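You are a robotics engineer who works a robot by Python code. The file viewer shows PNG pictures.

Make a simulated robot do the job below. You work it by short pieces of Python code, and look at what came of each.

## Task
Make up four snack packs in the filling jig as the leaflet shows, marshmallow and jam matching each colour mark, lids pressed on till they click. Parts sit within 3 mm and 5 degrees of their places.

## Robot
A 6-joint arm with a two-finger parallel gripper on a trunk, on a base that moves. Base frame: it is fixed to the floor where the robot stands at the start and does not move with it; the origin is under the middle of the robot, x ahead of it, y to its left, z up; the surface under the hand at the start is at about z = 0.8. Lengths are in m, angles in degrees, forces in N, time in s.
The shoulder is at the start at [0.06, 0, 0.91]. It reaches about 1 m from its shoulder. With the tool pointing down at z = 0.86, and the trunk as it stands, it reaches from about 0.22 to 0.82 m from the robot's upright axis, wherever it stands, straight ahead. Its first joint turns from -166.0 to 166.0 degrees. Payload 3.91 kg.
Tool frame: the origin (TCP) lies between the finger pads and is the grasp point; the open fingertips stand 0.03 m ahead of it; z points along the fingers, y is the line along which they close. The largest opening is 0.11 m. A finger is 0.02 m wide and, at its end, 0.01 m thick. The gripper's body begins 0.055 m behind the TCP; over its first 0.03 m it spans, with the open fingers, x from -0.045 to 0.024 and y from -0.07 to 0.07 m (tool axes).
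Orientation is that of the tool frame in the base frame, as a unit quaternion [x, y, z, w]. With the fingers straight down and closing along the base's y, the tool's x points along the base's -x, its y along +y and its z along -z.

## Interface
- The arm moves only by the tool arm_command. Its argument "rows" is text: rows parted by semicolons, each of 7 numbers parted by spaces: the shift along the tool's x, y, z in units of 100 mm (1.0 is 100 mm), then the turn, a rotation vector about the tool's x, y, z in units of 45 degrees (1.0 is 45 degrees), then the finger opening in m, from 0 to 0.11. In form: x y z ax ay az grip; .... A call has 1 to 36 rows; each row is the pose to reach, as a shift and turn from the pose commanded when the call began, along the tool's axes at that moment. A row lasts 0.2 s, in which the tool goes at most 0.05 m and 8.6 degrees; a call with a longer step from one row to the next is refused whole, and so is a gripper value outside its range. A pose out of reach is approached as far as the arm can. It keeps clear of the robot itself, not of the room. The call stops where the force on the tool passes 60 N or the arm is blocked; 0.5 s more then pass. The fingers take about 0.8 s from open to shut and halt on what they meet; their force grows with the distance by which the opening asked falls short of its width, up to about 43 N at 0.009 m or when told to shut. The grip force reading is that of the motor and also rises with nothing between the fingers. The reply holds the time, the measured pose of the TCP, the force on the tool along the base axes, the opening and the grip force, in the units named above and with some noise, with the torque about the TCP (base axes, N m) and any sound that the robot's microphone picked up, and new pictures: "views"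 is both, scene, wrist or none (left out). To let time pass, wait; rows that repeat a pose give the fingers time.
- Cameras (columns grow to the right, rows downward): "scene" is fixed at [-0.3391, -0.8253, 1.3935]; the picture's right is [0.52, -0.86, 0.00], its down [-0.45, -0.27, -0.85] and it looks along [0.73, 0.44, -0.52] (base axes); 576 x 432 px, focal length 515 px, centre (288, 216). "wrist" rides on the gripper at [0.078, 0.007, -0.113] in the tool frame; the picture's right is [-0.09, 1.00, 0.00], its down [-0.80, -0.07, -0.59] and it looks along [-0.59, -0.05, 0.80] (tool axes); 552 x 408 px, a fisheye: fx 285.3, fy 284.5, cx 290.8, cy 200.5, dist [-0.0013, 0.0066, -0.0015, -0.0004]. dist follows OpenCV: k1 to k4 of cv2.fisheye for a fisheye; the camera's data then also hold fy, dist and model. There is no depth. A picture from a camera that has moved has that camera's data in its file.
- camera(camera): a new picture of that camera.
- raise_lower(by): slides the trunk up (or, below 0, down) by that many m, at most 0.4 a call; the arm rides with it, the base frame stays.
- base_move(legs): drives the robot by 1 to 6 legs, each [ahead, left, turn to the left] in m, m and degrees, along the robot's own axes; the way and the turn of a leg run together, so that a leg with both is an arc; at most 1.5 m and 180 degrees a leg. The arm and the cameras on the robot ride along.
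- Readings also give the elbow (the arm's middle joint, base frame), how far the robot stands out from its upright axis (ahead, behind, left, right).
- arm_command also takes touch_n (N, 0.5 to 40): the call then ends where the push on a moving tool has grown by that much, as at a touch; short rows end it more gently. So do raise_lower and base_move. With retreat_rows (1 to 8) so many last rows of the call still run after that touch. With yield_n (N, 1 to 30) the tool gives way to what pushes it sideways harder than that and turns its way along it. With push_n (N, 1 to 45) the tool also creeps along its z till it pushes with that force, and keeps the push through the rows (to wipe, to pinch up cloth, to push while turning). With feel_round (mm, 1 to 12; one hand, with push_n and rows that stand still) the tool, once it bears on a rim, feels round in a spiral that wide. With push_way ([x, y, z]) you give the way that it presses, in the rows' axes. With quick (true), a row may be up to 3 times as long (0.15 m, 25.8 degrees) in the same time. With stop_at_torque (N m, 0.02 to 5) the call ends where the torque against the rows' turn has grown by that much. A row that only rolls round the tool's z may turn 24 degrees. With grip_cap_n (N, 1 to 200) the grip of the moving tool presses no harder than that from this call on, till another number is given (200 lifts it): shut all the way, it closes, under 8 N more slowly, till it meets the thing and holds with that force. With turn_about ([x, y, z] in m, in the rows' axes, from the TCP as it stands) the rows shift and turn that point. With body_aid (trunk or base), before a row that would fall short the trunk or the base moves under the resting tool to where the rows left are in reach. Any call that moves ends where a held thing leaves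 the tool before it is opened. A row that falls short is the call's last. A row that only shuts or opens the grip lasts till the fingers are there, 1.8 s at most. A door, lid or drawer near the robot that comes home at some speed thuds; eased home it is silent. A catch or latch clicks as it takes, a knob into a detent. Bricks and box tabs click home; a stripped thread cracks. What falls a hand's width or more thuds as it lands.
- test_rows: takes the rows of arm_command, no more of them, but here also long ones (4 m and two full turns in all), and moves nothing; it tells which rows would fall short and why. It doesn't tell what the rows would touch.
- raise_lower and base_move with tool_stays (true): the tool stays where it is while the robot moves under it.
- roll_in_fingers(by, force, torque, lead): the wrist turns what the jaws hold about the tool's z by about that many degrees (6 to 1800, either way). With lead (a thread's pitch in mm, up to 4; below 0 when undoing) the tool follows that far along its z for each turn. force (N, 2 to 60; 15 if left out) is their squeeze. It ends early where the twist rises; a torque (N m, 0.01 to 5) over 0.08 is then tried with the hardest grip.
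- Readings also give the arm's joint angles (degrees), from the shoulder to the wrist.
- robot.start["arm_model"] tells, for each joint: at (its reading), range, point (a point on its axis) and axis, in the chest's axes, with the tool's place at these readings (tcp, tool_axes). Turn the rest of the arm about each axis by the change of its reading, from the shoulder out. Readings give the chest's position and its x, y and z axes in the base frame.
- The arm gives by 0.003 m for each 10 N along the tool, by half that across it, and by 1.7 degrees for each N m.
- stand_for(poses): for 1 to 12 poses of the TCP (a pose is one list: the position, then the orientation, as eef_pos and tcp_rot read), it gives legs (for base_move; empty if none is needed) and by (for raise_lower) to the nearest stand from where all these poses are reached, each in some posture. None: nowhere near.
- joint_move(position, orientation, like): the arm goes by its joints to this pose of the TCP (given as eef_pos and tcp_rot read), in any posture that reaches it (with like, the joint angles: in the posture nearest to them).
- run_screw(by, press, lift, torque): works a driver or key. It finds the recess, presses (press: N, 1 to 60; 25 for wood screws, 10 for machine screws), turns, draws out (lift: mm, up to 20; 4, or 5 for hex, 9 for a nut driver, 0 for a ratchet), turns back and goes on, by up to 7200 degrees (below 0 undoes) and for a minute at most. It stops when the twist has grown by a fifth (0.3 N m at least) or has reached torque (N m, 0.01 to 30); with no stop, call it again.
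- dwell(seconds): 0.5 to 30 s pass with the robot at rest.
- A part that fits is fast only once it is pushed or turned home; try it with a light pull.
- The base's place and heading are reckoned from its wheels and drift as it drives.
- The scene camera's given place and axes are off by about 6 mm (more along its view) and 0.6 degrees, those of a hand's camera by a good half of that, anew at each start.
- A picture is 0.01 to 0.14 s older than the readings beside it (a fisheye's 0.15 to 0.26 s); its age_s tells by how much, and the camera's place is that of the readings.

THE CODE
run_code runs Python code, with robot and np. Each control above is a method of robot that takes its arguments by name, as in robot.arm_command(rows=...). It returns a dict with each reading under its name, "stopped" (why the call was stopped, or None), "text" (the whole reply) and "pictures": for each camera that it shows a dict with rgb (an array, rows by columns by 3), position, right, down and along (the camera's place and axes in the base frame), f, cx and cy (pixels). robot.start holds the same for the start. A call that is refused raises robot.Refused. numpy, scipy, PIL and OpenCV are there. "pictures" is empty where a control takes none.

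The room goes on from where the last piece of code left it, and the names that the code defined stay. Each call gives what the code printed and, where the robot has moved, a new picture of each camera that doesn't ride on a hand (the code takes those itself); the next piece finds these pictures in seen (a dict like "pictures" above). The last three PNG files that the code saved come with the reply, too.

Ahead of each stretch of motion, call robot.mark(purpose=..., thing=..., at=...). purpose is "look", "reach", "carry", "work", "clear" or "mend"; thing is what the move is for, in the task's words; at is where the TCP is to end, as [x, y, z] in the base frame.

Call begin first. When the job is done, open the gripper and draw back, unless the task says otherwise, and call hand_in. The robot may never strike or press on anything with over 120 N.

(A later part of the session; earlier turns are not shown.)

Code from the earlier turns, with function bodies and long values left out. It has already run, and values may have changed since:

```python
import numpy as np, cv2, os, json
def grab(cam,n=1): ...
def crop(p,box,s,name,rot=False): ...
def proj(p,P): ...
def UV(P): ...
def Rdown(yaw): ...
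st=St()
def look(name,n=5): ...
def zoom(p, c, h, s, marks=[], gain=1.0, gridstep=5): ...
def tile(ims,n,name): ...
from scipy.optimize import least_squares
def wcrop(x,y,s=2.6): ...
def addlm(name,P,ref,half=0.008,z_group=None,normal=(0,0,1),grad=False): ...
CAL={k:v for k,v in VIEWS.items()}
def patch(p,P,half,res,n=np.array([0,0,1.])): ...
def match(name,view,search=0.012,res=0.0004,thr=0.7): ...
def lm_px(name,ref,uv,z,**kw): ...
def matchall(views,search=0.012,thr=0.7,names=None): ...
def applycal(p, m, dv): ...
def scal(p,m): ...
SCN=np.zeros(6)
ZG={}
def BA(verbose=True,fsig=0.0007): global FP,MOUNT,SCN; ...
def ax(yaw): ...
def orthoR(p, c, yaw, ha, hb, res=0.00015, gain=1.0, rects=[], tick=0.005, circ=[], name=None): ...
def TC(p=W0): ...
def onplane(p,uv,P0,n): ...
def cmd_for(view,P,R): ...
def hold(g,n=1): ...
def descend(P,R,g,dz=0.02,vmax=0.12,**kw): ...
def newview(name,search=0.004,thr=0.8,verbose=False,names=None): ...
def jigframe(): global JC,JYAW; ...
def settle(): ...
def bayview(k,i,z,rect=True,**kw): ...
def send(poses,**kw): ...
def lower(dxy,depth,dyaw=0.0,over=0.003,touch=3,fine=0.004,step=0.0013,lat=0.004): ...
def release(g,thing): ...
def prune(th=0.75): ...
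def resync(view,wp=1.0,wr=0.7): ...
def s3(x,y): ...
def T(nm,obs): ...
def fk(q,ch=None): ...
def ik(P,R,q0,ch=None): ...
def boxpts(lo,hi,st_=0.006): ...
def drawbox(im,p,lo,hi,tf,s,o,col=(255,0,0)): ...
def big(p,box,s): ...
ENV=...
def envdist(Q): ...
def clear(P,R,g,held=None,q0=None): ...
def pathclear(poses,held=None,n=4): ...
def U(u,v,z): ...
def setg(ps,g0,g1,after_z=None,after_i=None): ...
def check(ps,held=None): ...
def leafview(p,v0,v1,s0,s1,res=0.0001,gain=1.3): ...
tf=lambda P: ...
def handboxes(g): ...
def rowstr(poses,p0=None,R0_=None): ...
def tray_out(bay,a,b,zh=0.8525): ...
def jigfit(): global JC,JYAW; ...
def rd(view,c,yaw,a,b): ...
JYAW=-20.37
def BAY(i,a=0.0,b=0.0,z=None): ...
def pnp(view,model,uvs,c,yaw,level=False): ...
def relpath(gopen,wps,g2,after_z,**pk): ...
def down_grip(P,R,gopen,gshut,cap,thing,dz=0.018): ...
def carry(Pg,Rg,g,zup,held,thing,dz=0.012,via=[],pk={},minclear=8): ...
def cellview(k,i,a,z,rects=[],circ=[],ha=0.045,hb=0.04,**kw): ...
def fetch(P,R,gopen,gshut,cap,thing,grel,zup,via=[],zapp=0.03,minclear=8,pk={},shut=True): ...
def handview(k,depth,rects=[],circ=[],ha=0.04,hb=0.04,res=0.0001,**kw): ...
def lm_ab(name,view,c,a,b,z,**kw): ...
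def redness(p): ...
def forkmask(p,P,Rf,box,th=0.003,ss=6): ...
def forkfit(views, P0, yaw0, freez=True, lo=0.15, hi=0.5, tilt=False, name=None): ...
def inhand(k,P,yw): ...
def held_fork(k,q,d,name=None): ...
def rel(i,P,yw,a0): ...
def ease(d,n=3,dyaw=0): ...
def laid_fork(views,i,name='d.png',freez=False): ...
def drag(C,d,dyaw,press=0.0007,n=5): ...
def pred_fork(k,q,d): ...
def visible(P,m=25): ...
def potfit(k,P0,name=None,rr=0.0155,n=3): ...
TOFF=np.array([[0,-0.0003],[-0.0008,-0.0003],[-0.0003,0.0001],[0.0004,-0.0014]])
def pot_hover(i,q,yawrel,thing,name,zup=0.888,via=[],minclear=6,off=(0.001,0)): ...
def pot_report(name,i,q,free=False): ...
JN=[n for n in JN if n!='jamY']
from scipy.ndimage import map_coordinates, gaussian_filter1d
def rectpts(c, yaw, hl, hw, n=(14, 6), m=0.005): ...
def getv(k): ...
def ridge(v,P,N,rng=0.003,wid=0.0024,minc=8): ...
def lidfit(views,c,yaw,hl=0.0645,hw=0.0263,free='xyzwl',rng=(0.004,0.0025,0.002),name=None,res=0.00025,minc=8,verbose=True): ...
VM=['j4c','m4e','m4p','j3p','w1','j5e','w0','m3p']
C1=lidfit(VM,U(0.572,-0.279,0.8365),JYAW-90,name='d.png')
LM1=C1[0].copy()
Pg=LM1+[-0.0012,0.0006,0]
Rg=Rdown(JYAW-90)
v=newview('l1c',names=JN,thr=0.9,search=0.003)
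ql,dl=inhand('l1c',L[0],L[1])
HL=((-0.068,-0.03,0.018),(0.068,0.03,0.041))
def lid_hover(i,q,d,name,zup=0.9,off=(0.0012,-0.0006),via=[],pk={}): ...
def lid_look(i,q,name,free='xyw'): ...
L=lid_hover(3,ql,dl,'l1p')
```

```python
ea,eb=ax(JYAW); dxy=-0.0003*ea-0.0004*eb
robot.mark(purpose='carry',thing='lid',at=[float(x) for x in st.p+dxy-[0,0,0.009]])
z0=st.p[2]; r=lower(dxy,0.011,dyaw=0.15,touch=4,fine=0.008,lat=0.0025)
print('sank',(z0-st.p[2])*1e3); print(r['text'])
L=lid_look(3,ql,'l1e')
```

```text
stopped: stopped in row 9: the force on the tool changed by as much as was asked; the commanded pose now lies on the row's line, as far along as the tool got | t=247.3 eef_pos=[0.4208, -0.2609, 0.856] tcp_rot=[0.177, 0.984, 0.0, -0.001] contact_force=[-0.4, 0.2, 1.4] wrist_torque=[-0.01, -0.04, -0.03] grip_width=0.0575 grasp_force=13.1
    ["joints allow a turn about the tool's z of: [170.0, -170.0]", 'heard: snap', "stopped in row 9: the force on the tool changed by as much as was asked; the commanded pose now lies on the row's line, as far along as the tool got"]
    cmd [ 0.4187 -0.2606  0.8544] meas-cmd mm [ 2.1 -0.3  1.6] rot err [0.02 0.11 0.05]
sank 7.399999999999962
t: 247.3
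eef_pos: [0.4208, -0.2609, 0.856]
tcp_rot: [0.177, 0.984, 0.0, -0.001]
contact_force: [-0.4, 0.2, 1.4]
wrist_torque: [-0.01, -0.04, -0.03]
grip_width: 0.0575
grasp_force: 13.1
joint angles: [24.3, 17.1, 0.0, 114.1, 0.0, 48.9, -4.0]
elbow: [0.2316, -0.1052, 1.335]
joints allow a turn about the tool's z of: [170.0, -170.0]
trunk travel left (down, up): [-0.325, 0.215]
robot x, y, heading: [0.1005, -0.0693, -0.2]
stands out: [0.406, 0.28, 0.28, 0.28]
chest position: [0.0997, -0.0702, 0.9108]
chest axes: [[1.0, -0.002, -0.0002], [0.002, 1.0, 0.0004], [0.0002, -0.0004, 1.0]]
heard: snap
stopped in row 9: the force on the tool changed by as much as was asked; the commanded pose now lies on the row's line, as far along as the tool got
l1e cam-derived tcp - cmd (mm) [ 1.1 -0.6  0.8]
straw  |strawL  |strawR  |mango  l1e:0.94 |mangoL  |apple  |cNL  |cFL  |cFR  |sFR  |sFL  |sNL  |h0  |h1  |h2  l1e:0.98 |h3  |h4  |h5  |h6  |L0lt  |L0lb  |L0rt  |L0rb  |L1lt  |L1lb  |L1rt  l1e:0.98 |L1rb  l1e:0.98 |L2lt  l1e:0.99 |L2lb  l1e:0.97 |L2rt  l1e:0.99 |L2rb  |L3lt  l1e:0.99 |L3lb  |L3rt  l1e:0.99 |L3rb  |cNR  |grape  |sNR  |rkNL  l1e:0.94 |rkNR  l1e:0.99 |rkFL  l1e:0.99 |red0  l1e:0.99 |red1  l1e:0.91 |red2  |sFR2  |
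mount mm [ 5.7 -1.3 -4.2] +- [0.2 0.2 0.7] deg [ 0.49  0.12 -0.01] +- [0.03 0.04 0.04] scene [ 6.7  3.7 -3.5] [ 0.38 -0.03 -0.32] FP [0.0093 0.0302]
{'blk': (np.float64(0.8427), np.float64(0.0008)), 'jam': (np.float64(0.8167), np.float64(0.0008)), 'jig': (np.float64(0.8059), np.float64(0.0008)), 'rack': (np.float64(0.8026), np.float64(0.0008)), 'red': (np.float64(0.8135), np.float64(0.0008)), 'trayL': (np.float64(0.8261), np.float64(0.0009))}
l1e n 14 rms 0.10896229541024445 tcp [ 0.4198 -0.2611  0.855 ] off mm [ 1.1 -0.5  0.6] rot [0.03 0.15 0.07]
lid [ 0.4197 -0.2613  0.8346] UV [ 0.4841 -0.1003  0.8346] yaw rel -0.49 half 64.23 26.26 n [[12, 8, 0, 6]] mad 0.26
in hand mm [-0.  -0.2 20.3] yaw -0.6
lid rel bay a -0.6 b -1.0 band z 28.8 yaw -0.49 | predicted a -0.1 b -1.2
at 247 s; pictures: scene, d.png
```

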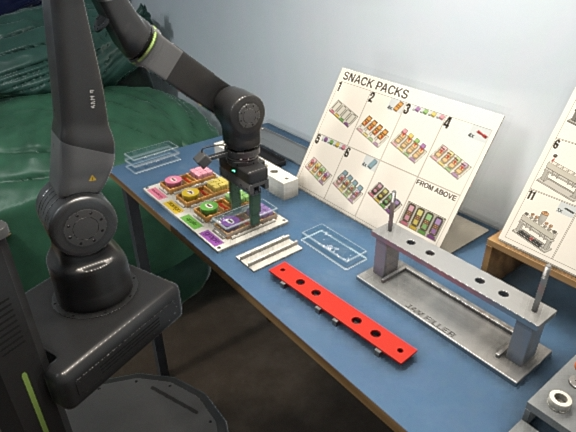

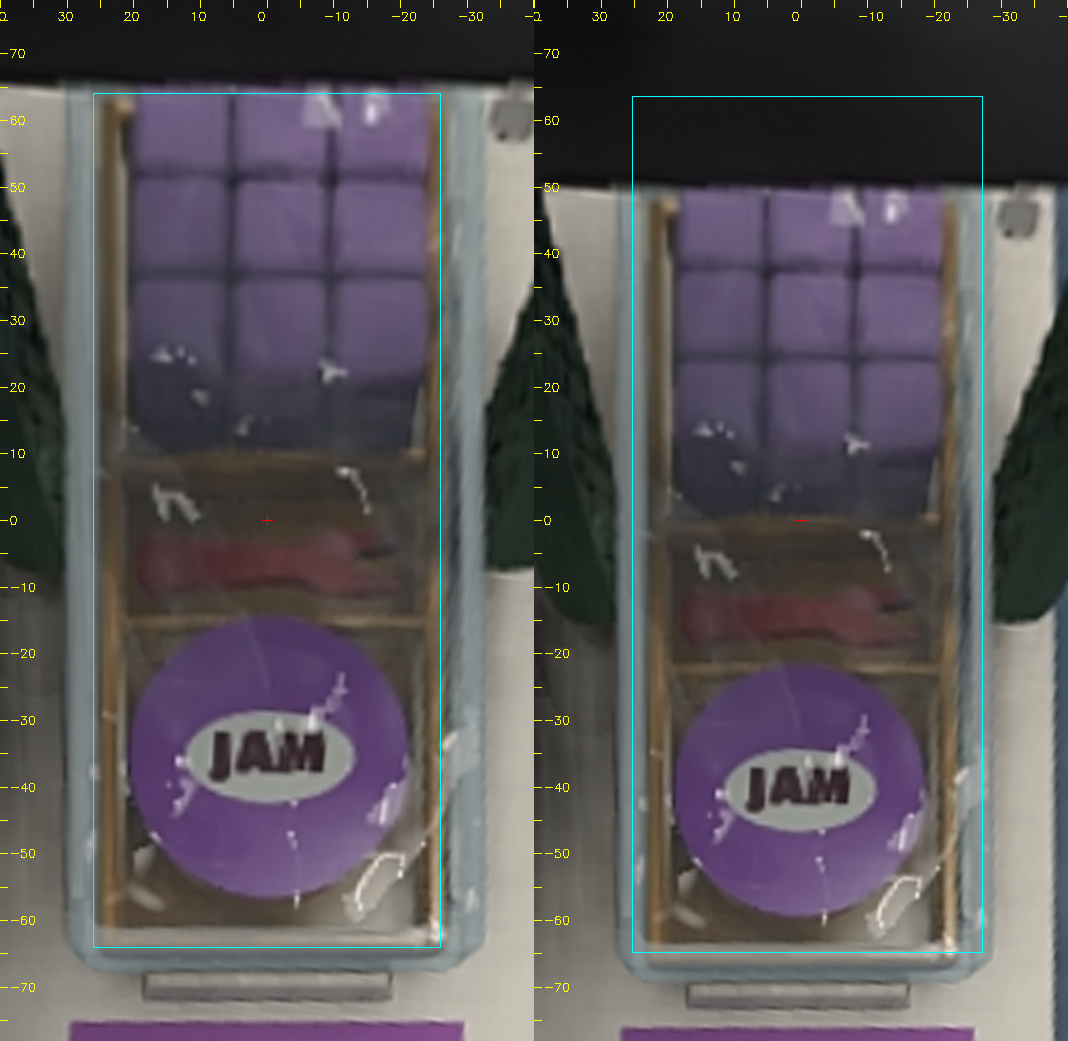

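```python
zs=st.p[2]; P_s=st.p.copy()
robot.mark(purpose='work',thing='lid',at=[float(x) for x in st.p-[0,0,0.002]])
r=send([(st.p-[0,0,z],st.R,st.g) for z in (0.001,0.002,0.003,0.004)],touch_n=9); print((st.p[2]-zs)*1e3)
look('l1f'); 
robot.mark(purpose='work',thing='lid',at=[float(x) for x in P_s+[0,0,0.003]])
r=send(ease(P_s+[0,0,0.003]-st.p,n=3)); settle()
look('l1g')
for k in ('l1f','l1g'): newview(k,names=JN,thr=0.9,search=0.003)
def labelpx(k,i):
    v=CAL[k]; Pp,ang,sz=potfit(k,BAY(i,-0.039,0,ZG['jig']+0.022),rr=0.0135); return np.round(proj(v,Pp),2),sz
for k in ('l1p','l1e','l1f','l1g'): print(k,round((CAL[k]['tcp'][2]-ZG['jig'])*1e3,2),labelpx(k,3))
tile([zoom(CAL[k],(290,150),85,3,gain=1.3) for k in ('l1e','l1f','l1g')],3,'d.png')
```

```text
stopped: stopped in row 4: the force on the tool changed by as much as was asked; the commanded pose now lies on the row's line, as far along as the tool got | t=248.8 eef_pos=[0.4207, -0.2608, 0.856] tcp_rot=[0.177, 0.984, 0.0, -0.001] contact_force=[-0.6, 0.0, 1.8] wrist_torque=[-0.04, -0.04, 0.04] grip_width=0.0575 grasp_force=13.0
    ["joints allow a turn about the tool's z of: [170.0, -170.0]", "stopped in row 4: the force on the tool changed by as much as was asked; the commanded pose now lies on the row's line, as far along as the tool got"]
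    cmd [ 0.4187 -0.2606  0.8544] meas-cmd mm [ 2.  -0.2  1.6] rot err [0.02 0.11 0.05]
0.0
l1f cam-derived tcp - cmd (mm) [ 1.1 -0.5  0.8]
stopped: None | t=250.0 eef_pos=[0.4204, -0.2609, 0.8577] tcp_rot=[0.177, 0.984, -0.001, -0.001] contact_force=[-0.5, -0.3, -0.2] wrist_torque=[0.01, 0.0, -0.03] grip_width=0.0575 grasp_force=12.9
    ["joints allow a turn about the tool's z of: [170.0, -170.0]"]
    cmd [ 0.4187 -0.2606  0.8574] meas-cmd mm [ 1.7 -0.3  0.3] rot err [-0.09  0.13  0.05]
stopped: None | t=250.5 eef_pos=[0.4205, -0.261, 0.8573] tcp_rot=[0.177, 0.984, 0.0, 0.0] contact_force=[-0.3, 0.6, -0.4] wrist_torque=[0.0, 0.02, 0.04] grip_width=0.0575 grasp_force=12.7
    ['mean force: [-0.05, 0.31, -0.57]']
l1g cam-derived tcp - cmd (mm) [ 1.  -1.3  1.2]
straw  |strawL  |strawR  |mango  l1f:0.94 |mangoL  |apple  |cNL  |cFL  |cFR  |sFR  |sFL  |sNL  |h0  |h1  |h2  l1f:0.98 |h3  |h4  |h5  |h6  |L0lt  |L0lb  |L0rt  |L0rb  |L1lt  |L1lb  |L1rt  l1f:0.97 |L1rb  l1f:0.98 |L2lt  l1f:0.99 |L2lb  l1f:0.97 |L2rt  l1f:0.99 |L2rb  |L3lt  l1f:0.98 |L3lb  |L3rt  l1f:0.99 |L3rb  |cNR  |grape  |sNR  |rkNL  l1f:0.94 |rkNR  l1f:0.99 |rkFL  l1f:0.98 |red0  l1f:0.99 |red1  l1f:0.91 |red2  |sFR2  |
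mount mm [ 5.7 -1.3 -4.1] +- [0.2 0.2 0.7] deg [ 0.49  0.12 -0.01] +- [0.03 0.04 0.04] scene [ 6.7  3.7 -3.5] [ 0.38 -0.03 -0.32] FP [0.0093 0.0302]
{'blk': (np.float64(0.8427), np.float64(0.0008)), 'jam': (np.float64(0.8167), np.float64(0.0008)), 'jig': (np.float64(0.8059), np.float64(0.0008)), 'rack': (np.float64(0.8026), np.float64(0.0008)), 'red': (np.float64(0.8135), np.float64(0.0008)), 'trayL': (np.float64(0.8261), np.float64(0.0009))}
l1f n 14 rms 0.12655047432663752 tcp [ 0.4197 -0.261   0.8549] off mm [ 1.  -0.4  0.6] rot [0.   0.14 0.07]
straw  |strawL  |strawR  |mango  l1g:0.94 |mangoL  |apple  |cNL  |cFL  |cFR  |sFR  |sFL  |sNL  |h0  |h1  |h2  |h3  |h4  |h5  |h6  |L0lt  |L0lb  |L0rt  |L0rb  |L1lt  |L1lb  |L1rt  l1g:0.98 |L1rb  l1g:0.98 |L2lt  l1g:0.99 |L2lb  l1g:0.97 |L2rt  l1g:0.99 |L2rb  |L3lt  l1g:0.99 |L3lb  |L3rt  l1g:0.98 |L3rb  |cNR  l1g:0.97 |grape  |sNR  |rkNL  l1g:0.95 |rkNR  l1g:0.99 |rkFL  l1g:0.98 |red0  l1g:0.99 |red1  l1g:0.90 |red2  |sFR2  |
mount mm [ 5.7 -1.3 -4.2] +- [0.2 0.2 0.7] deg [ 0.5   0.11 -0.02] +- [0.03 0.04 0.04] scene [ 6.7  3.6 -3.4] [ 0.38 -0.03 -0.32] FP [0.0093 0.0302]
{'blk': (np.float64(0.8427), np.float64(0.0008)), 'jam': (np.float64(0.8167), np.float64(0.0008)), 'jig': (np.float64(0.8059), np.float64(0.0008)), 'rack': (np.float64(0.8027), np.float64(0.0008)), 'red': (np.float64(0.8136), np.float64(0.0008)), 'trayL': (np.float64(0.8261), np.float64(0.0009))}
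l1g n 14 rms 0.18525318939658084 tcp [ 0.4193 -0.2607  0.8573] off mm [ 0.5 -0.2 -0.1] rot [-0.07  0.08  0.05]
l1p 57.01 (array([289.14, 103.58]), array([18.1, 25.6]))
l1e 49.1 (array([291.9, 104.6]), array([18.8, 25.8]))
l1f 49.08 (array([291.92, 104.62]), array([18.7, 25.8]))
l1g 51.4 (array([291.69, 104.74]), array([19.1, 25.9]))
at 251 s; pictures: scene, d.png
```

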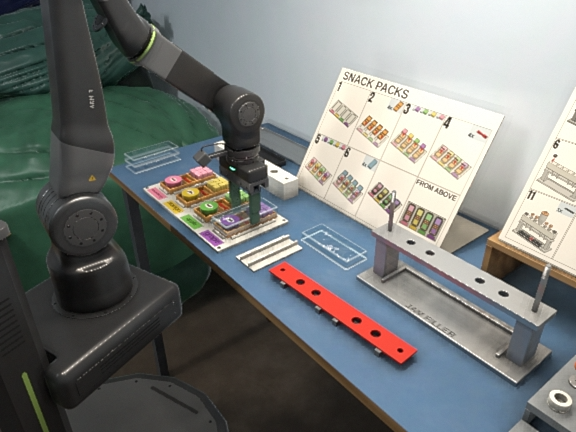

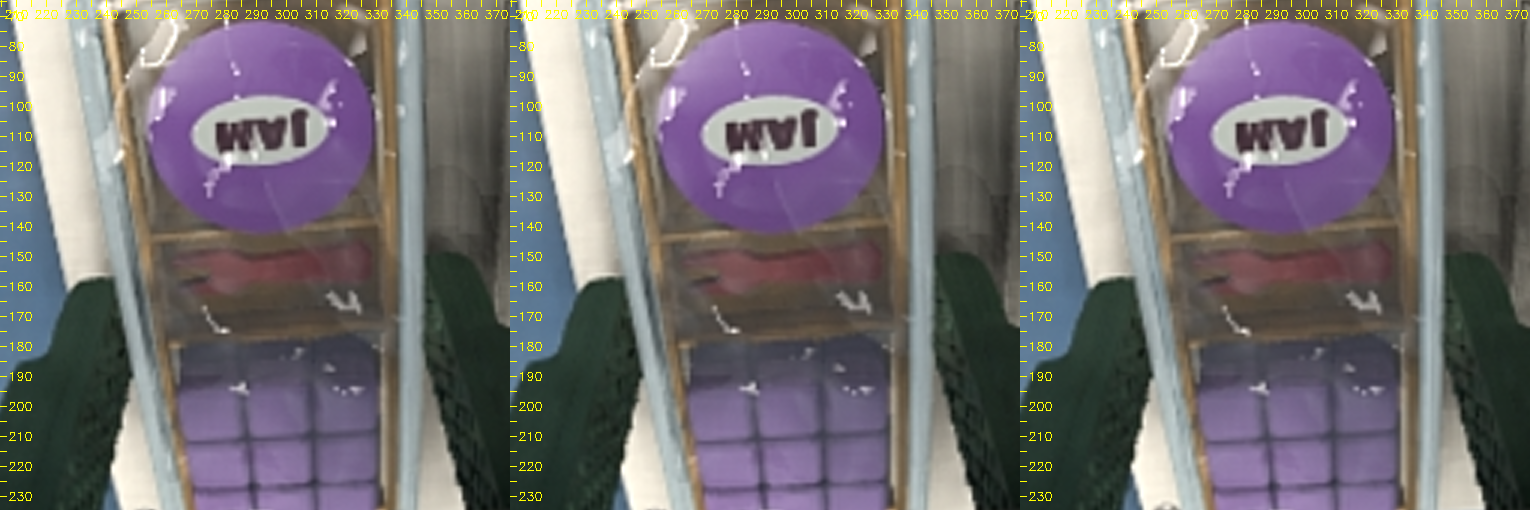

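```python
ea,eb=ax(JYAW); dxy=0.0005*ea+0.0007*eb
robot.mark(purpose='work',thing='lid',at=[float(x) for x in P_s+dxy])
r=lower(dxy,0.003,touch=2.5,fine=0.003,lat=0.001,over=0.002); print((st.p[2]-zs)*1e3)
L=lid_look(3,ql,'l1h')
S=scal(grab('scene',8),SCN)
C2=lidfit(['l1p','l1e','l1g','l1h',S],U(0.572,-0.2793,0.8167),JYAW-90,0.06423,0.02626,free='xyzw',name='a.png')
C2s=lidfit([S],U(0.572,-0.2793,0.8167),JYAW-90,0.06423,0.02626,free='xyw')
```

```text
stopped: stopped in row 4: the force on the tool changed by as much as was asked; the commanded pose now lies on the row's line, as far along as the tool got | t=252.0 eef_pos=[0.421, -0.2589, 0.8563] tcp_rot=[0.177, 0.984, 0.0, 0.0] contact_force=[0.1, -0.7, -0.4] wrist_torque=[-0.05, -0.03, -0.01] grip_width=0.0575 grasp_force=13.3
    ["joints allow a turn about the tool's z of: [170.0, -170.0]", "stopped in row 4: the force on the tool changed by as much as was asked; the commanded pose now lies on the row's line, as far along as the tool got"]
    cmd [ 0.4194 -0.2601  0.856 ] meas-cmd mm [1.6 1.2 0.3] rot err [0.   0.   0.05]
1.5999999999999348
l1h cam-derived tcp - cmd (mm) [ 0.6 -0.1 -0.6]
straw  |strawL  |strawR  |mango  l1h:0.94 |mangoL  |apple  |cNL  |cFL  |cFR  |sFR  |sFL  |sNL  |h0  |h1  |h2  l1h:0.97 |h3  |h4  |h5  |h6  |L0lt  |L0lb  |L0rt  |L0rb  |L1lt  |L1lb  |L1rt  l1h:0.97 |L1rb  l1h:0.98 |L2lt  l1h:0.99 |L2lb  |L2rt  l1h:0.99 |L2rb  |L3lt  l1h:0.99 |L3lb  |L3rt  l1h:0.99 |L3rb  |cNR  |grape  |sNR  |rkNL  l1h:0.94 |rkNR  l1h:0.99 |rkFL  l1h:0.98 |red0  l1h:1.00 |red1  l1h:0.91 |red2  |sFR2  |
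mount mm [ 5.7 -1.2 -4.2] +- [0.2 0.2 0.7] deg [ 0.5   0.11 -0.01] +- [0.03 0.04 0.04] scene [ 6.6  3.7 -3.4] [ 0.38 -0.03 -0.32] FP [0.0093 0.0302]
{'blk': (np.float64(0.8427), np.float64(0.0008)), 'jam': (np.float64(0.8167), np.float64(0.0008)), 'jig': (np.float64(0.8059), np.float64(0.0008)), 'rack': (np.float64(0.8027), np.float64(0.0008)), 'red': (np.float64(0.8136), np.float64(0.0008)), 'trayL': (np.float64(0.8261), np.float64(0.0009))}
l1h n 13 rms 0.0891116712806347 tcp [ 0.4206 -0.2606  0.855 ] off mm [ 1.2 -0.5 -0.9] rot [-0.04  0.14  0.04]
lid [ 0.4207 -0.2605  0.8347] UV [ 0.4847 -0.0992  0.8347] yaw rel -0.45 half 64.23 26.26 n [[13, 9, 0, 6]] mad 0.3
in hand mm [-0.   0.1 20.3] yaw -0.5
lid rel bay a 0.0 b 0.1 band z 28.9 yaw -0.45 | predicted a 0.5 b -0.5
lid [ 0.4408 -0.4598  0.8173] UV [ 0.5724 -0.2793  0.8173] yaw rel -90.11 half 64.23 26.26 n [[6, 14, 6, 2], [6, 13, 6, 0], [6, 14, 6, 1], [6, 13, 6, 1], [14, 13, 6, 4]] mad 0.06
lid [ 0.4415 -0.4592  0.8167] UV [ 0.5729 -0.2786  0.8167] yaw rel -89.95 half 64.23 26.26 n [[14, 13, 6, 4]] mad 0.05
at 252 s; pictures: scene, d.png, a.png
```

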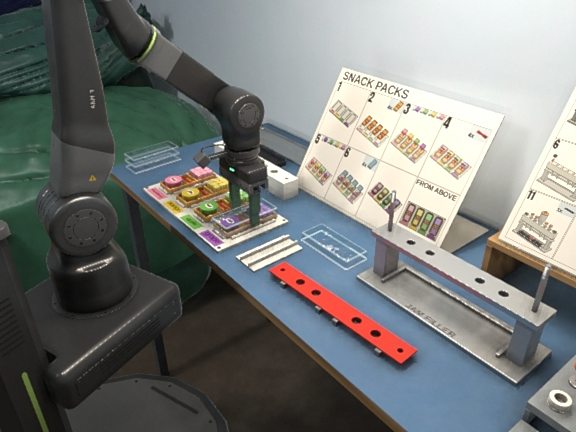

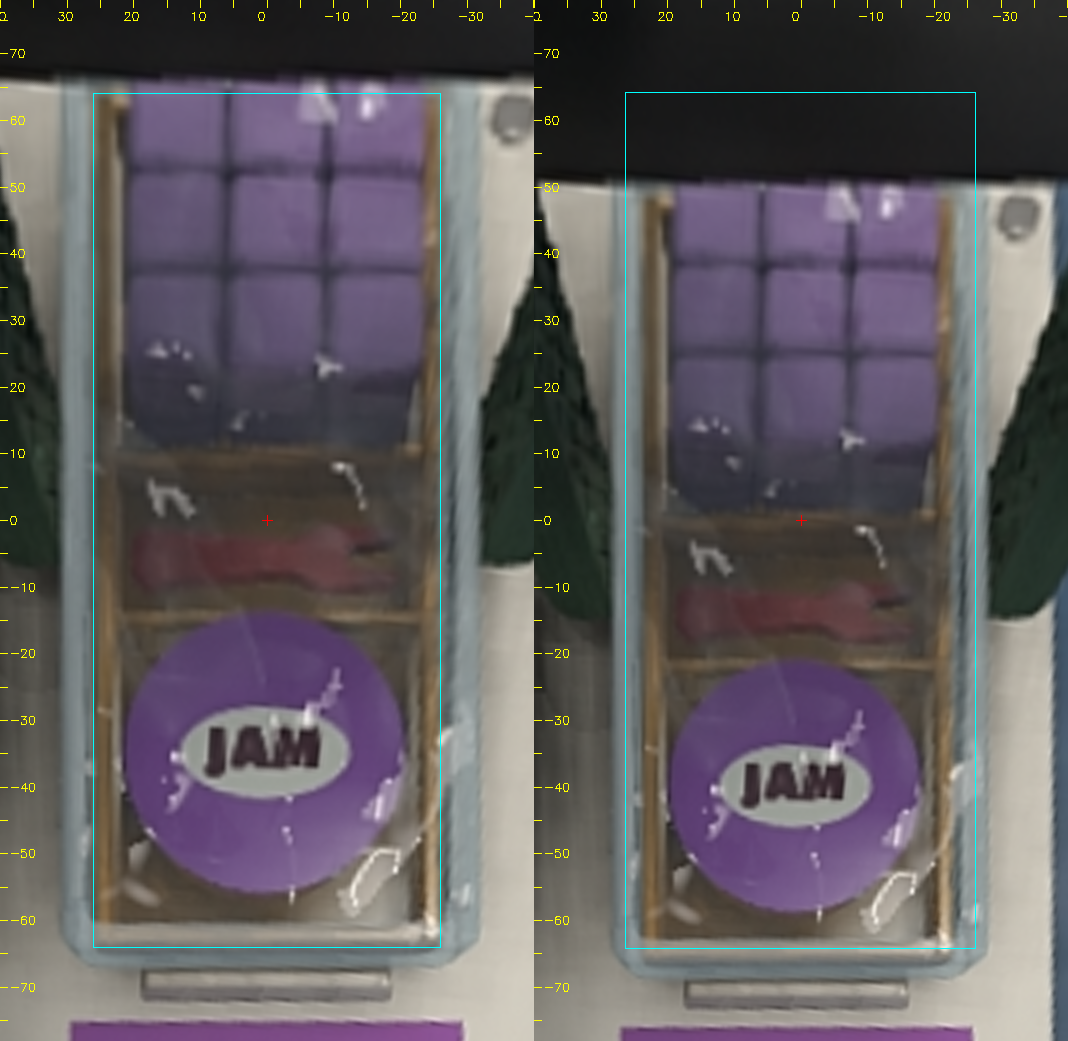

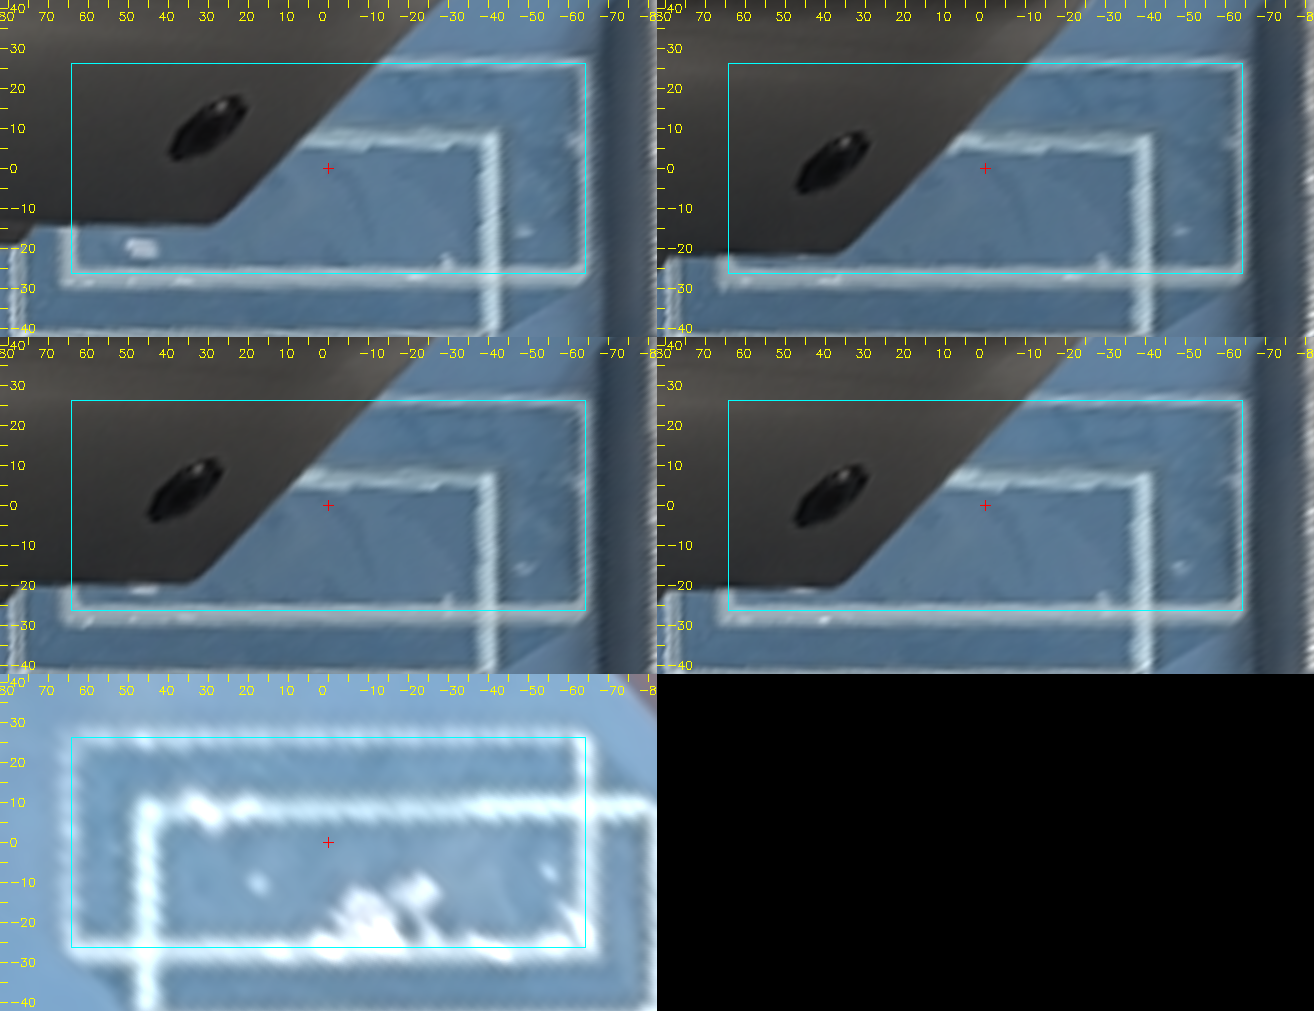

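```python
LM2=np.array([0.4408,-0.4598,0.8172])
Pg=LM2+[-0.0015,0.0002,0.0200]; Rg=Rdown(JYAW-90)
r=fetch(Pg,Rg,0.072,0.03,16,'lid',0.069,0.892,zapp=0.04,minclear=8)
look('l2c'); v=newview('l2c',names=JN,thr=0.9,search=0.003)
crop(v,(0,0,552,408),2,'w.png',True)
L=lidfit(['l2c'],LM2,JYAW-90,0.06423,0.02626,free='xyw',name='d.png'); ql,dl=inhand('l2c',L[0],L[1])
```

```text
19 rows
clearance mm: [(48, ('f-u', 'red'), 18), (50, ('f-', 'red'), 17), (57, ('bump', 'plate'), 17), (63, ('bump', 'postL'), 18), (63, ('f+', 'leaf'), 18), (67, ('f+u', 'leaf'), 18)]
stopped: None | t=258.6 eef_pos=[0.4407, -0.4607, 0.8359] tcp_rot=[0.822, 0.569, 0.0, -0.001] contact_force=[0.2, 0.4, -0.2] wrist_torque=[0.03, -0.02, 0.01] grip_width=0.0578 grasp_force=12.8
    ['mean force: [0.09, -0.04, 0.22]', "joints allow a turn about the tool's z of: [100.0, -230.0]"]
    cmd [ 0.4393 -0.4596  0.8372] meas-cmd mm [ 1.4 -1.1 -1.3] rot err [ 0.09  0.07 -0.17]
l2c cam-derived tcp - cmd (mm) [ 2.3 -1.  -1.1]
straw  |strawL  |strawR  |mango  |mangoL  |apple  |cNL  |cFL  |cFR  |sFR  |sFL  |sNL  |h0  |h1  |h2  |h3  |h4  |h5  |h6  |L0lt  |L0lb  |L0rt  |L0rb  |L1lt  |L1lb  |L1rt  |L1rb  |L2lt  |L2lb  |L2rt  |L2rb  |L3lt  |L3lb  |L3rt  |L3rb  |cNR  |grape  |sNR  |rkNL  l2c:0.98 |rkNR  l2c:0.99 |rkFL  l2c:0.97 |red0  l2c:0.99 |red1  |red2  |sFR2  |
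mount mm [ 5.7 -1.3 -4.2] +- [0.2 0.2 0.7] deg [ 0.5   0.11 -0.02] +- [0.03 0.04 0.04] scene [ 6.6  3.5 -3.3] [ 0.38 -0.03 -0.31] FP [0.0093 0.0302]
{'blk': (np.float64(0.8427), np.float64(0.0008)), 'jam': (np.float64(0.8167), np.float64(0.0008)), 'jig': (np.float64(0.8059), np.float64(0.0008)), 'rack': (np.float64(0.8026), np.float64(0.0008)), 'red': (np.float64(0.8136), np.float64(0.0008)), 'trayL': (np.float64(0.8261), np.float64(0.0009))}
l2c n 4 rms 0.06781044671817062 tcp [ 0.4405 -0.4594  0.8361] off mm [ 1.2  0.2 -1.1] rot [ 0.18  0.11 -0.1 ]
lid [ 0.4399 -0.4596  0.8172] UV [ 0.5716 -0.2795  0.8172] yaw rel -90.14 half 64.23 26.26 n [[10, 11, 0, 6]] mad 0.08
in hand mm [-0.4 -0.4 18.9] yaw -0.0
at 259 s; pictures: scene, w.png, d.png
```

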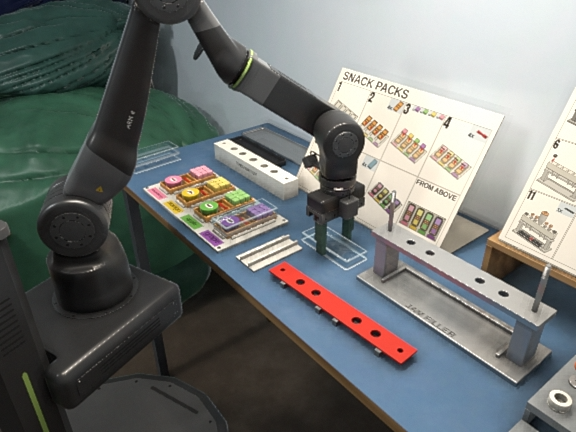

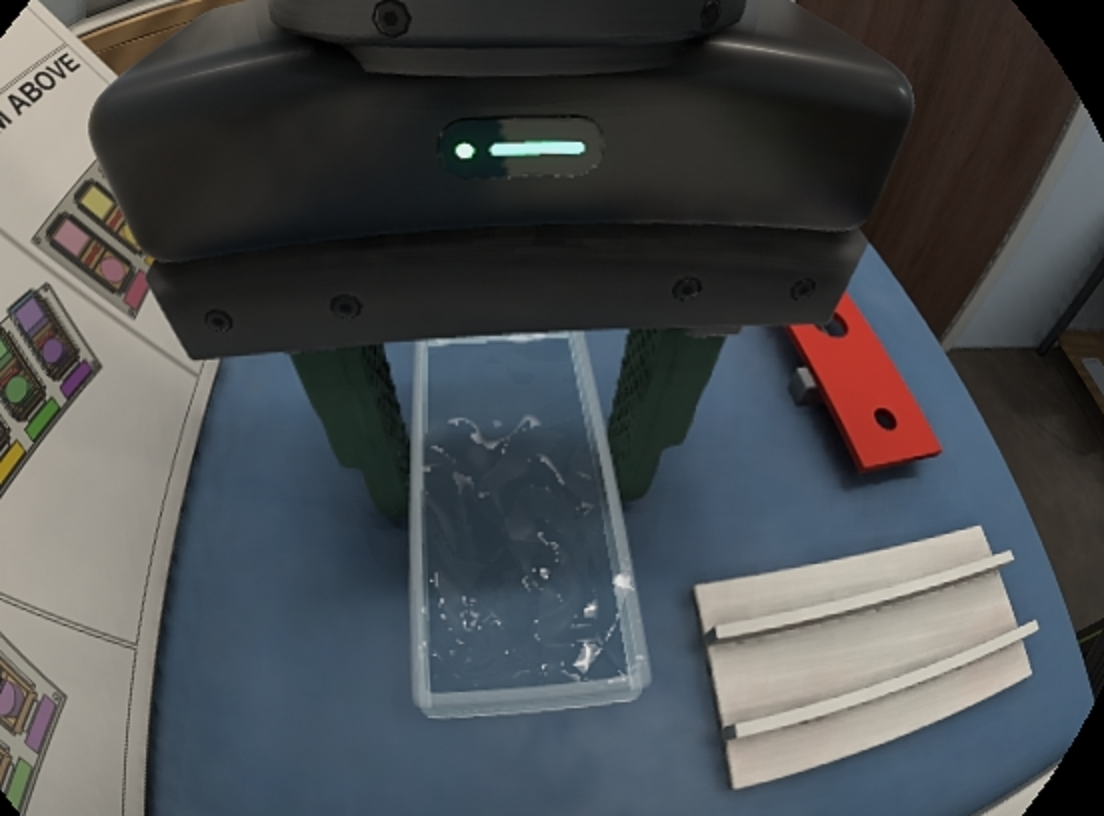

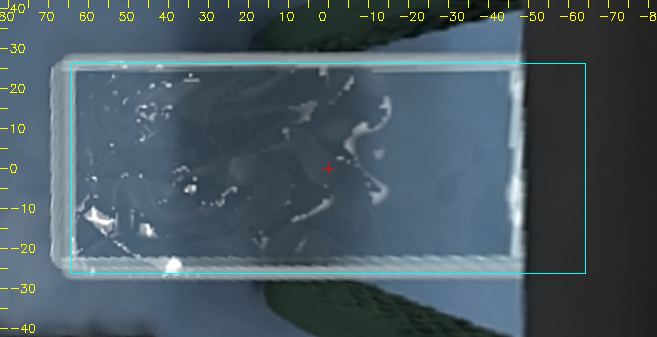

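```python
TOFF[2]=[-0.0004,0.0]
L=lid_hover(2,ql,dl,'l2p',off=(0.0014,-0.0004))
```

```text
17 rows
clearance mm: [(30, ('held', 'fbase'), 0), (40, ('held', 'plate'), 2), (40, ('held', 'postL'), 0), (56, ('held', 'pinL'), 2), (57, ('bump', 'plate'), 0), (60, ('held', 'block'), 11)]
stopped: None | t=263.1 eef_pos=[0.4495, -0.1832, 0.8588] tcp_rot=[0.179, 0.984, 0.002, 0.0] contact_force=[0.3, -0.4, -0.2] wrist_torque=[0.0, -0.02, 0.01] grip_width=0.0577 grasp_force=13.0
    ["joints allow a turn about the tool's z of: [160.0, -180.0]"]
    cmd [ 0.4472 -0.1828  0.8603] meas-cmd mm [ 2.3 -0.4 -1.5] rot err [ 0.23 -0.04 -0.22]
stopped: None | t=263.6 eef_pos=[0.4488, -0.1827, 0.8587] tcp_rot=[0.179, 0.984, 0.003, -0.001] contact_force=[-0.8, -1.2, 0.6] wrist_torque=[0.03, -0.05, -0.02] grip_width=0.0577 grasp_force=12.6
    ['mean force: [-0.17, -0.12, 0.02]']
l2p cam-derived tcp - cmd (mm) [ 0.1 -1.2 -1.4]
straw  l2p:0.93 |strawL  |strawR  l2p:0.97 |mango  |mangoL  l2p:0.97 |apple  |cNL  |cFL  |cFR  |sFR  |sFL  |sNL  |h0  l2p:0.99 |h1  |h2  |h3  |h4  |h5  |h6  |L0lt  l2p:0.93 |L0lb  |L0rt  l2p:0.96 |L0rb  l2p:0.99 |L1lt  l2p:0.98 |L1lb  l2p:0.99 |L1rt  l2p:0.97 |L1rb  |L2lt  l2p:0.99 |L2lb  |L2rt  l2p:1.00 |L2rb  |L3lt  l2p:0.99 |L3lb  l2p:0.99 |L3rt  l2p:0.99 |L3rb  l2p:0.99 |cNR  l2p:1.00 |grape  l2p:0.98 |sNR  |rkNL  l2p:0.92 |rkNR  l2p:0.99 |rkFL  l2p:0.97 |red0  l2p:0.98 |red1  |red2  |sFR2  |
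mount mm [ 5.7 -1.3 -4.2] +- [0.2 0.2 0.7] deg [ 0.5   0.11 -0.02] +- [0.03 0.04 0.04] scene [ 6.6  3.4 -3.3] [ 0.38 -0.03 -0.31] FP [0.0093 0.0302]
{'blk': (np.float64(0.8427), np.float64(0.0008)), 'jam': (np.float64(0.8167), np.float64(0.0008)), 'jig': (np.float64(0.8059), np.float64(0.0008)), 'rack': (np.float64(0.8026), np.float64(0.0008)), 'red': (np.float64(0.8135), np.float64(0.0008)), 'trayL': (np.float64(0.8261), np.float64(0.0009))}
l2p n 22 rms 0.10523548727317955 tcp [ 0.4485 -0.183   0.8588] off mm [ 1.3 -0.2 -1.6] rot [ 0.17  0.15 -0.14]
lid [ 0.4479 -0.1834  0.8399] UV [ 0.4837 -0.0175  0.8399] yaw rel 0.37 half 64.23 26.26 n [[13, 6, 0, 6]] mad 0.25
in hand mm [ 0.4 -0.7 18.9] yaw 0.5
lid rel bay a -1.4 b -0.0 band z 34.0 yaw 0.37 | predicted a -0.6 b 0.2
at 264 s; pictures: scene, d.png
```

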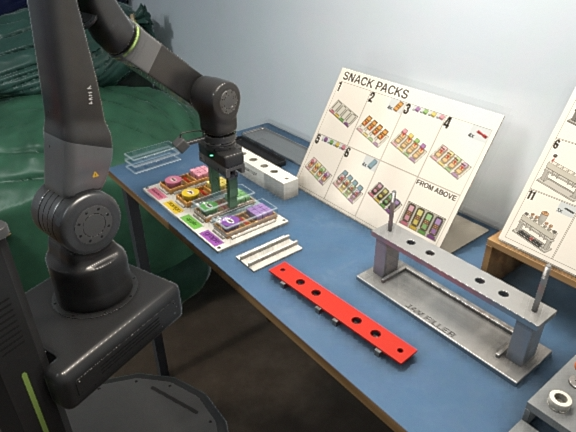

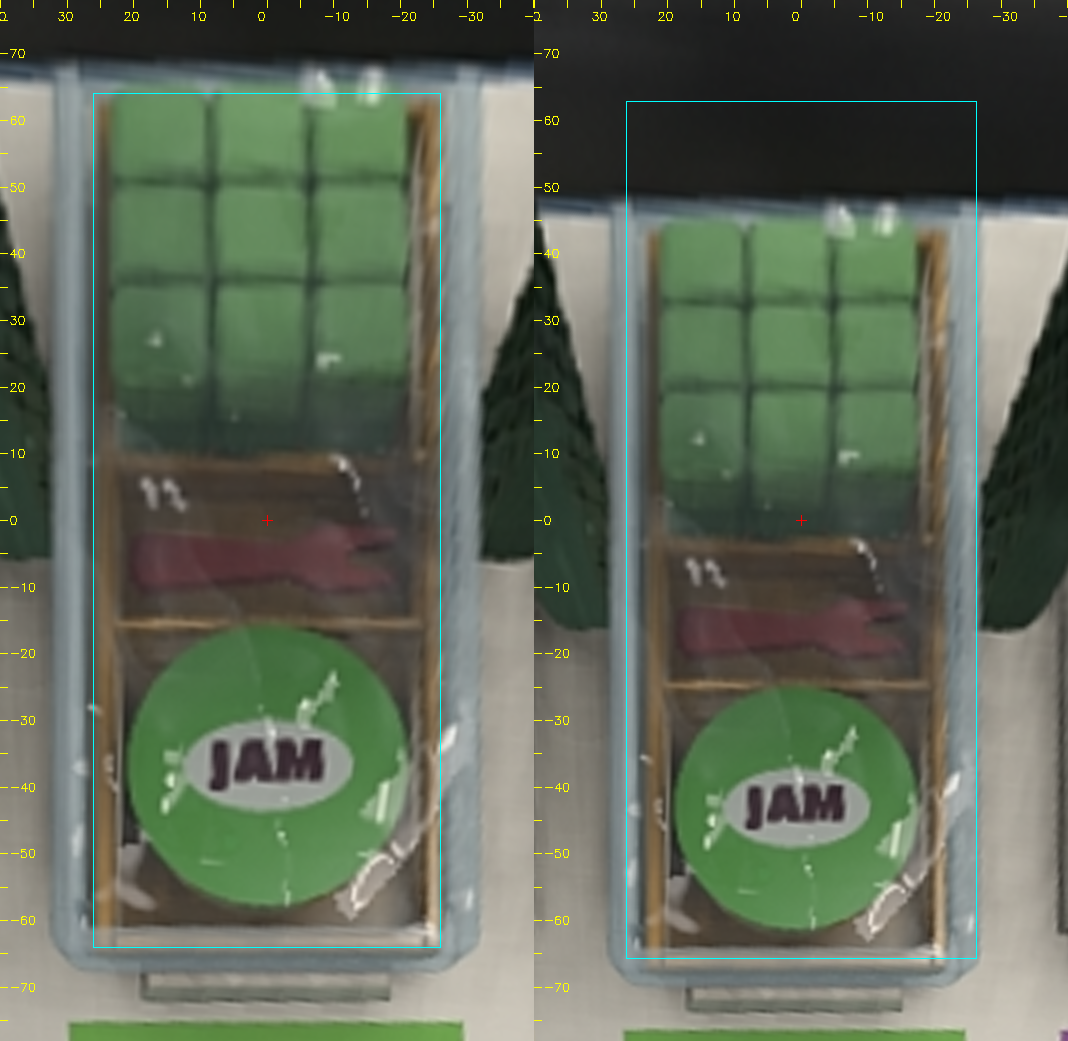

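```python
ea,eb=ax(JYAW); dxy=0.0001*ea-0.0002*eb
robot.mark(purpose='work',thing='lid',at=[float(x) for x in st.p+dxy-[0,0,0.0052]])
z0=st.p[2]; r=lower(dxy,0.006,dyaw=0.1,touch=8,fine=0.006,lat=0.0013,over=0.004)
print('sank',(z0-st.p[2])*1e3)
L=lid_look(2,ql,'l2e')
```

```text
stopped: stopped in row 7: the force on the tool changed by as much as was asked; the commanded pose now lies on the row's line, as far along as the tool got | t=265.6 eef_pos=[0.4505, -0.1823, 0.8558] tcp_rot=[0.178, 0.984, -0.001, -0.002] contact_force=[0.8, -0.5, 2.6] wrist_torque=[0.04, -0.01, 0.01] grip_width=0.0577 grasp_force=12.1
    ["joints allow a turn about the tool's z of: [160.0, -180.0]", 'heard: snap', "stopped in row 7: the force on the tool changed by as much as was asked; the commanded pose now lies on the row's line, as far along as the tool got"]
    cmd [ 0.4472 -0.183   0.8573] meas-cmd mm [ 3.3  0.7 -1.5] rot err [-0.07  0.25 -0.21]
sank 3.0000000000000027
l2e cam-derived tcp - cmd (mm) [ 2.1 -0.5 -2. ]
straw  l2e:0.94 |strawL  |strawR  l2e:0.97 |mango  |mangoL  l2e:0.97 |apple  |cNL  |cFL  |cFR  |sFR  |sFL  |sNL  |h0  l2e:0.99 |h1  |h2  |h3  |h4  |h5  |h6  |L0lt  |L0lb  |L0rt  l2e:0.97 |L0rb  l2e:0.99 |L1lt  l2e:0.98 |L1lb  l2e:0.99 |L1rt  l2e:0.97 |L1rb  |L2lt  l2e:0.99 |L2lb  |L2rt  l2e:1.00 |L2rb  |L3lt  l2e:0.99 |L3lb  l2e:0.99 |L3rt  l2e:0.99 |L3rb  l2e:0.99 |cNR  l2e:0.99 |grape  l2e:0.98 |sNR  |rkNL  l2e:0.92 |rkNR  l2e:0.99 |rkFL  l2e:0.96 |red0  |red1  |red2  |sFR2  |
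mount mm [ 5.7 -1.3 -4.2] +- [0.2 0.2 0.7] deg [ 0.5   0.12 -0.02] +- [0.03 0.04 0.04] scene [ 6.6  3.4 -3.3] [ 0.38 -0.03 -0.31] FP [0.0093 0.0302]
{'blk': (np.float64(0.8427), np.float64(0.0008)), 'jam': (np.float64(0.8167), np.float64(0.0008)), 'jig': (np.float64(0.8059), np.float64(0.0008)), 'rack': (np.float64(0.8026), np.float64(0.0008)), 'red': (np.float64(0.8136), np.float64(0.0008)), 'trayL': (np.float64(0.8261), np.float64(0.0009))}
l2e n 20 rms 0.1002464532337113 tcp [ 0.4489 -0.1837  0.8551] off mm [ 1.7 -0.7 -2.2] rot [-0.14  0.2  -0.2 ]
lid [ 0.4487 -0.1835  0.8362] UV [ 0.4845 -0.0173  0.8362] yaw rel -0.18 half 64.23 26.26 n [[12, 9, 0, 6]] mad 0.26
in hand mm [ 0.2  0.2 18.9] yaw -0.1
lid rel bay a -0.6 b 0.2 band z 30.4 yaw -0.18 | predicted a 0.0 b -0.5
at 266 s; pictures: scene, d.png
```

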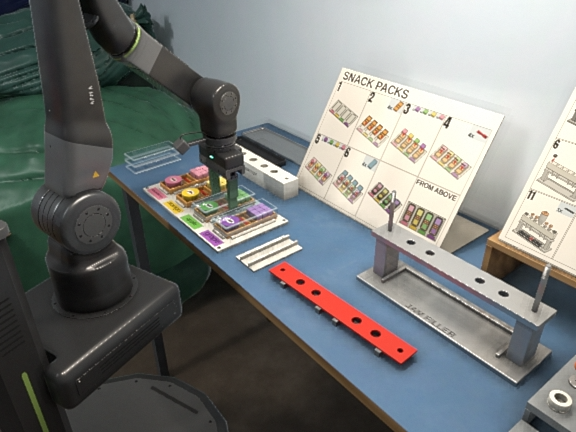

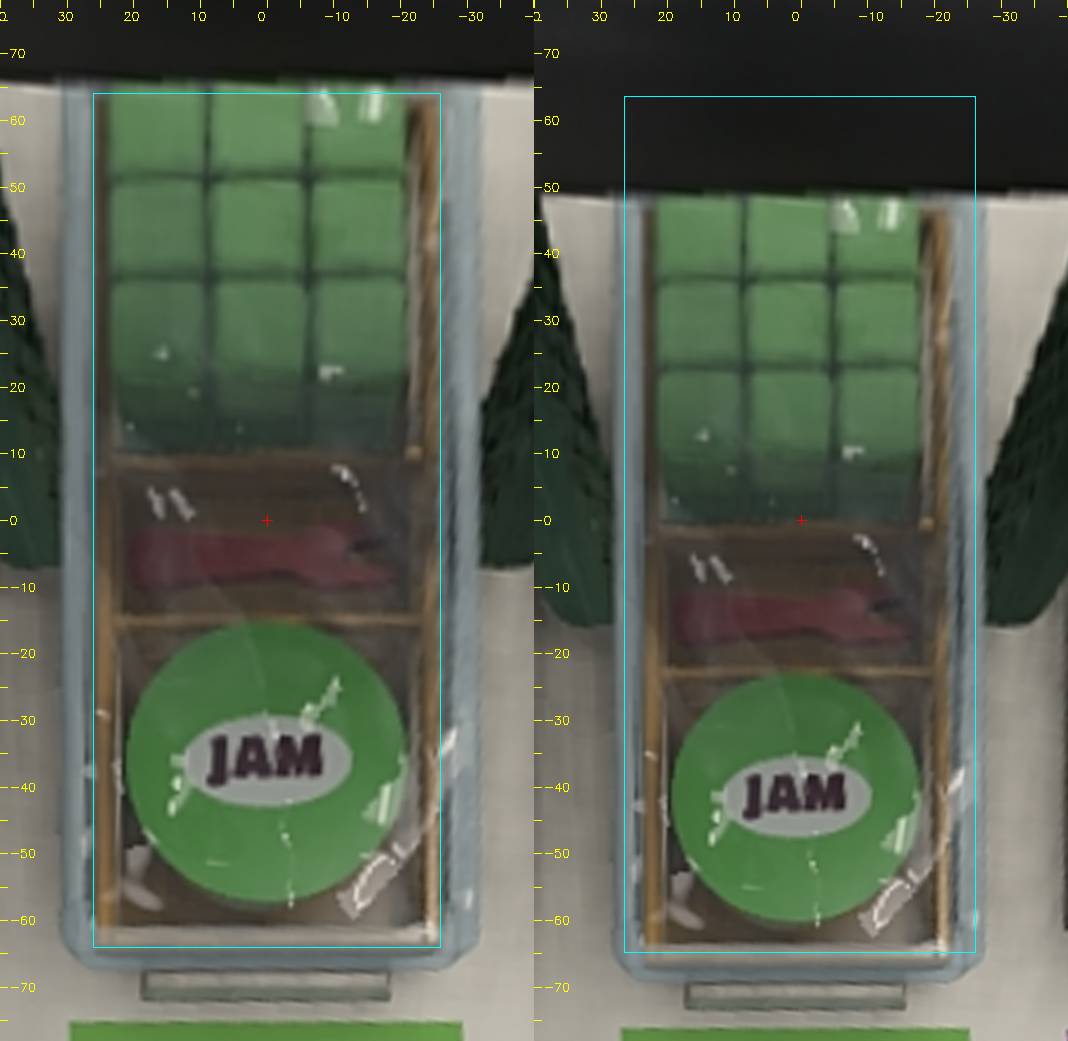

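```python
def shiftpx(k0,k1,box):
    x0,y0,x1,y1=box; g=lambda k:CAL[k]['rgb'].astype(np.float32).mean(2)
    A=g(k0)[y0:y1,x0:x1]; W=np.eye(2,3,dtype=np.float32); W[0,2]=x0; W[1,2]=y0
    cc,W=cv2.findTransformECC(A,g(k1),W,cv2.MOTION_TRANSLATION,(3,100,1e-5),None,1); return np.round([W[0,2]-x0,W[1,2]-y0],2),round(cc,3)
def pull(k0,k1,up=0.003):
    P_s=st.p.copy(); robot.mark(purpose='work',thing='lid',at=[float(x) for x in P_s+[0,0,up]])
    send(ease([0,0,up],n=3)); settle(); look(k1); newview(k1,names=JN,thr=0.9,search=0.003)
    print('hand rose mm',round((CAL[k1]['tcp'][2]-CAL[k0]['tcp'][2])*1e3,2),'marshmallow px shift',shiftpx(k0,k1,(272,185,326,232)),'fork',shiftpx(k0,k1,(262,135,328,180)))
    return P_s
print('lid1',shiftpx('l1f','l1g',(272,185,326,232)),'lid2 hover->home',shiftpx('l2p','l2e',(272,185,326,232)),'lid1 vs lid2 fork',shiftpx('l1e','l2e',(262,135,328,180)))
P_s=pull('l2e','l2g',0.003)
v=CAL['l2g']; D=v['tcp']+v['Rt']@ql-BAY(2); print(D@ea,D@eb)
```

```text
lid1 (array([-0.01, -0.01], dtype=float32), 0.998) lid2 hover->home (array([1.56, 3.08], dtype=float32), 0.878) lid1 vs lid2 fork (array([-0.04, -0.28], dtype=float32), 0.885)
stopped: None | t=266.2 eef_pos=[0.4491, -0.1826, 0.8575] tcp_rot=[0.178, 0.984, -0.001, -0.003] contact_force=[-0.4, -0.1, -0.4] wrist_torque=[0.0, 0.0, 0.01] grip_width=0.0577 grasp_force=12.8
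    ["joints allow a turn about the tool's z of: [160.0, -180.0]"]
    cmd [ 0.4472 -0.183   0.8603] meas-cmd mm [ 1.9  0.4 -2.8] rot err [-0.05  0.36 -0.21]
stopped: None | t=266.7 eef_pos=[0.4492, -0.1827, 0.8574] tcp_rot=[0.178, 0.984, -0.001, -0.002] contact_force=[0.4, -0.3, -0.8] wrist_torque=[-0.04, -0.02, -0.01] grip_width=0.0577 grasp_force=12.7
    ['mean force: [-0.2, 0.24, -0.76]']
l2g cam-derived tcp - cmd (mm) [ 1.7  0.3 -3.3]
straw  l2g:0.93 |strawL  |strawR  l2g:0.97 |mango  |mangoL  l2g:0.97 |apple  |cNL  |cFL  |cFR  |sFR  |sFL  |sNL  |h0  l2g:0.98 |h1  |h2  |h3  |h4  |h5  |h6  |L0lt  |L0lb  |L0rt  l2g:0.97 |L0rb  l2g:0.98 |L1lt  l2g:0.98 |L1lb  l2g:0.99 |L1rt  l2g:0.97 |L1rb  |L2lt  l2g:0.99 |L2lb  |L2rt  l2g:0.99 |L2rb  |L3lt  l2g:0.99 |L3lb  l2g:0.99 |L3rt  l2g:0.99 |L3rb  l2g:0.99 |cNR  l2g:0.99 |grape  l2g:0.98 |sNR  |rkNL  l2g:0.92 |rkNR  l2g:0.99 |rkFL  l2g:0.97 |red0  l2g:0.97 |red1  |red2  |sFR2  |
mount mm [ 5.7 -1.3 -4.2] +- [0.2 0.2 0.7] deg [ 0.5   0.12 -0.02] +- [0.03 0.04 0.04] scene [ 6.6  3.4 -3.3] [ 0.38 -0.03 -0.31] FP [0.0093 0.0302]
{'blk': (np.float64(0.8427), np.float64(0.0008)), 'jam': (np.float64(0.8167), np.float64(0.0008)), 'jig': (np.float64(0.8059), np.float64(0.0008)), 'rack': (np.float64(0.8026), np.float64(0.0008)), 'red': (np.float64(0.8135), np.float64(0.0008)), 'trayL': (np.float64(0.8261), np.float64(0.0009))}
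l2g n 21 rms 0.12170349604816591 tcp [ 0.4488 -0.1834  0.8571] off mm [ 1.6 -0.4 -3.2] rot [-0.15  0.19 -0.22]
hand rose mm 2.0 marshmallow px shift (array([-0.01,  0.02], dtype=float32), 0.998) fork (array([-0.03,  0.03], dtype=float32), 0.991)
-0.0001993980213344192 -0.000211845890041426
at 267 s; pictures: scene
```

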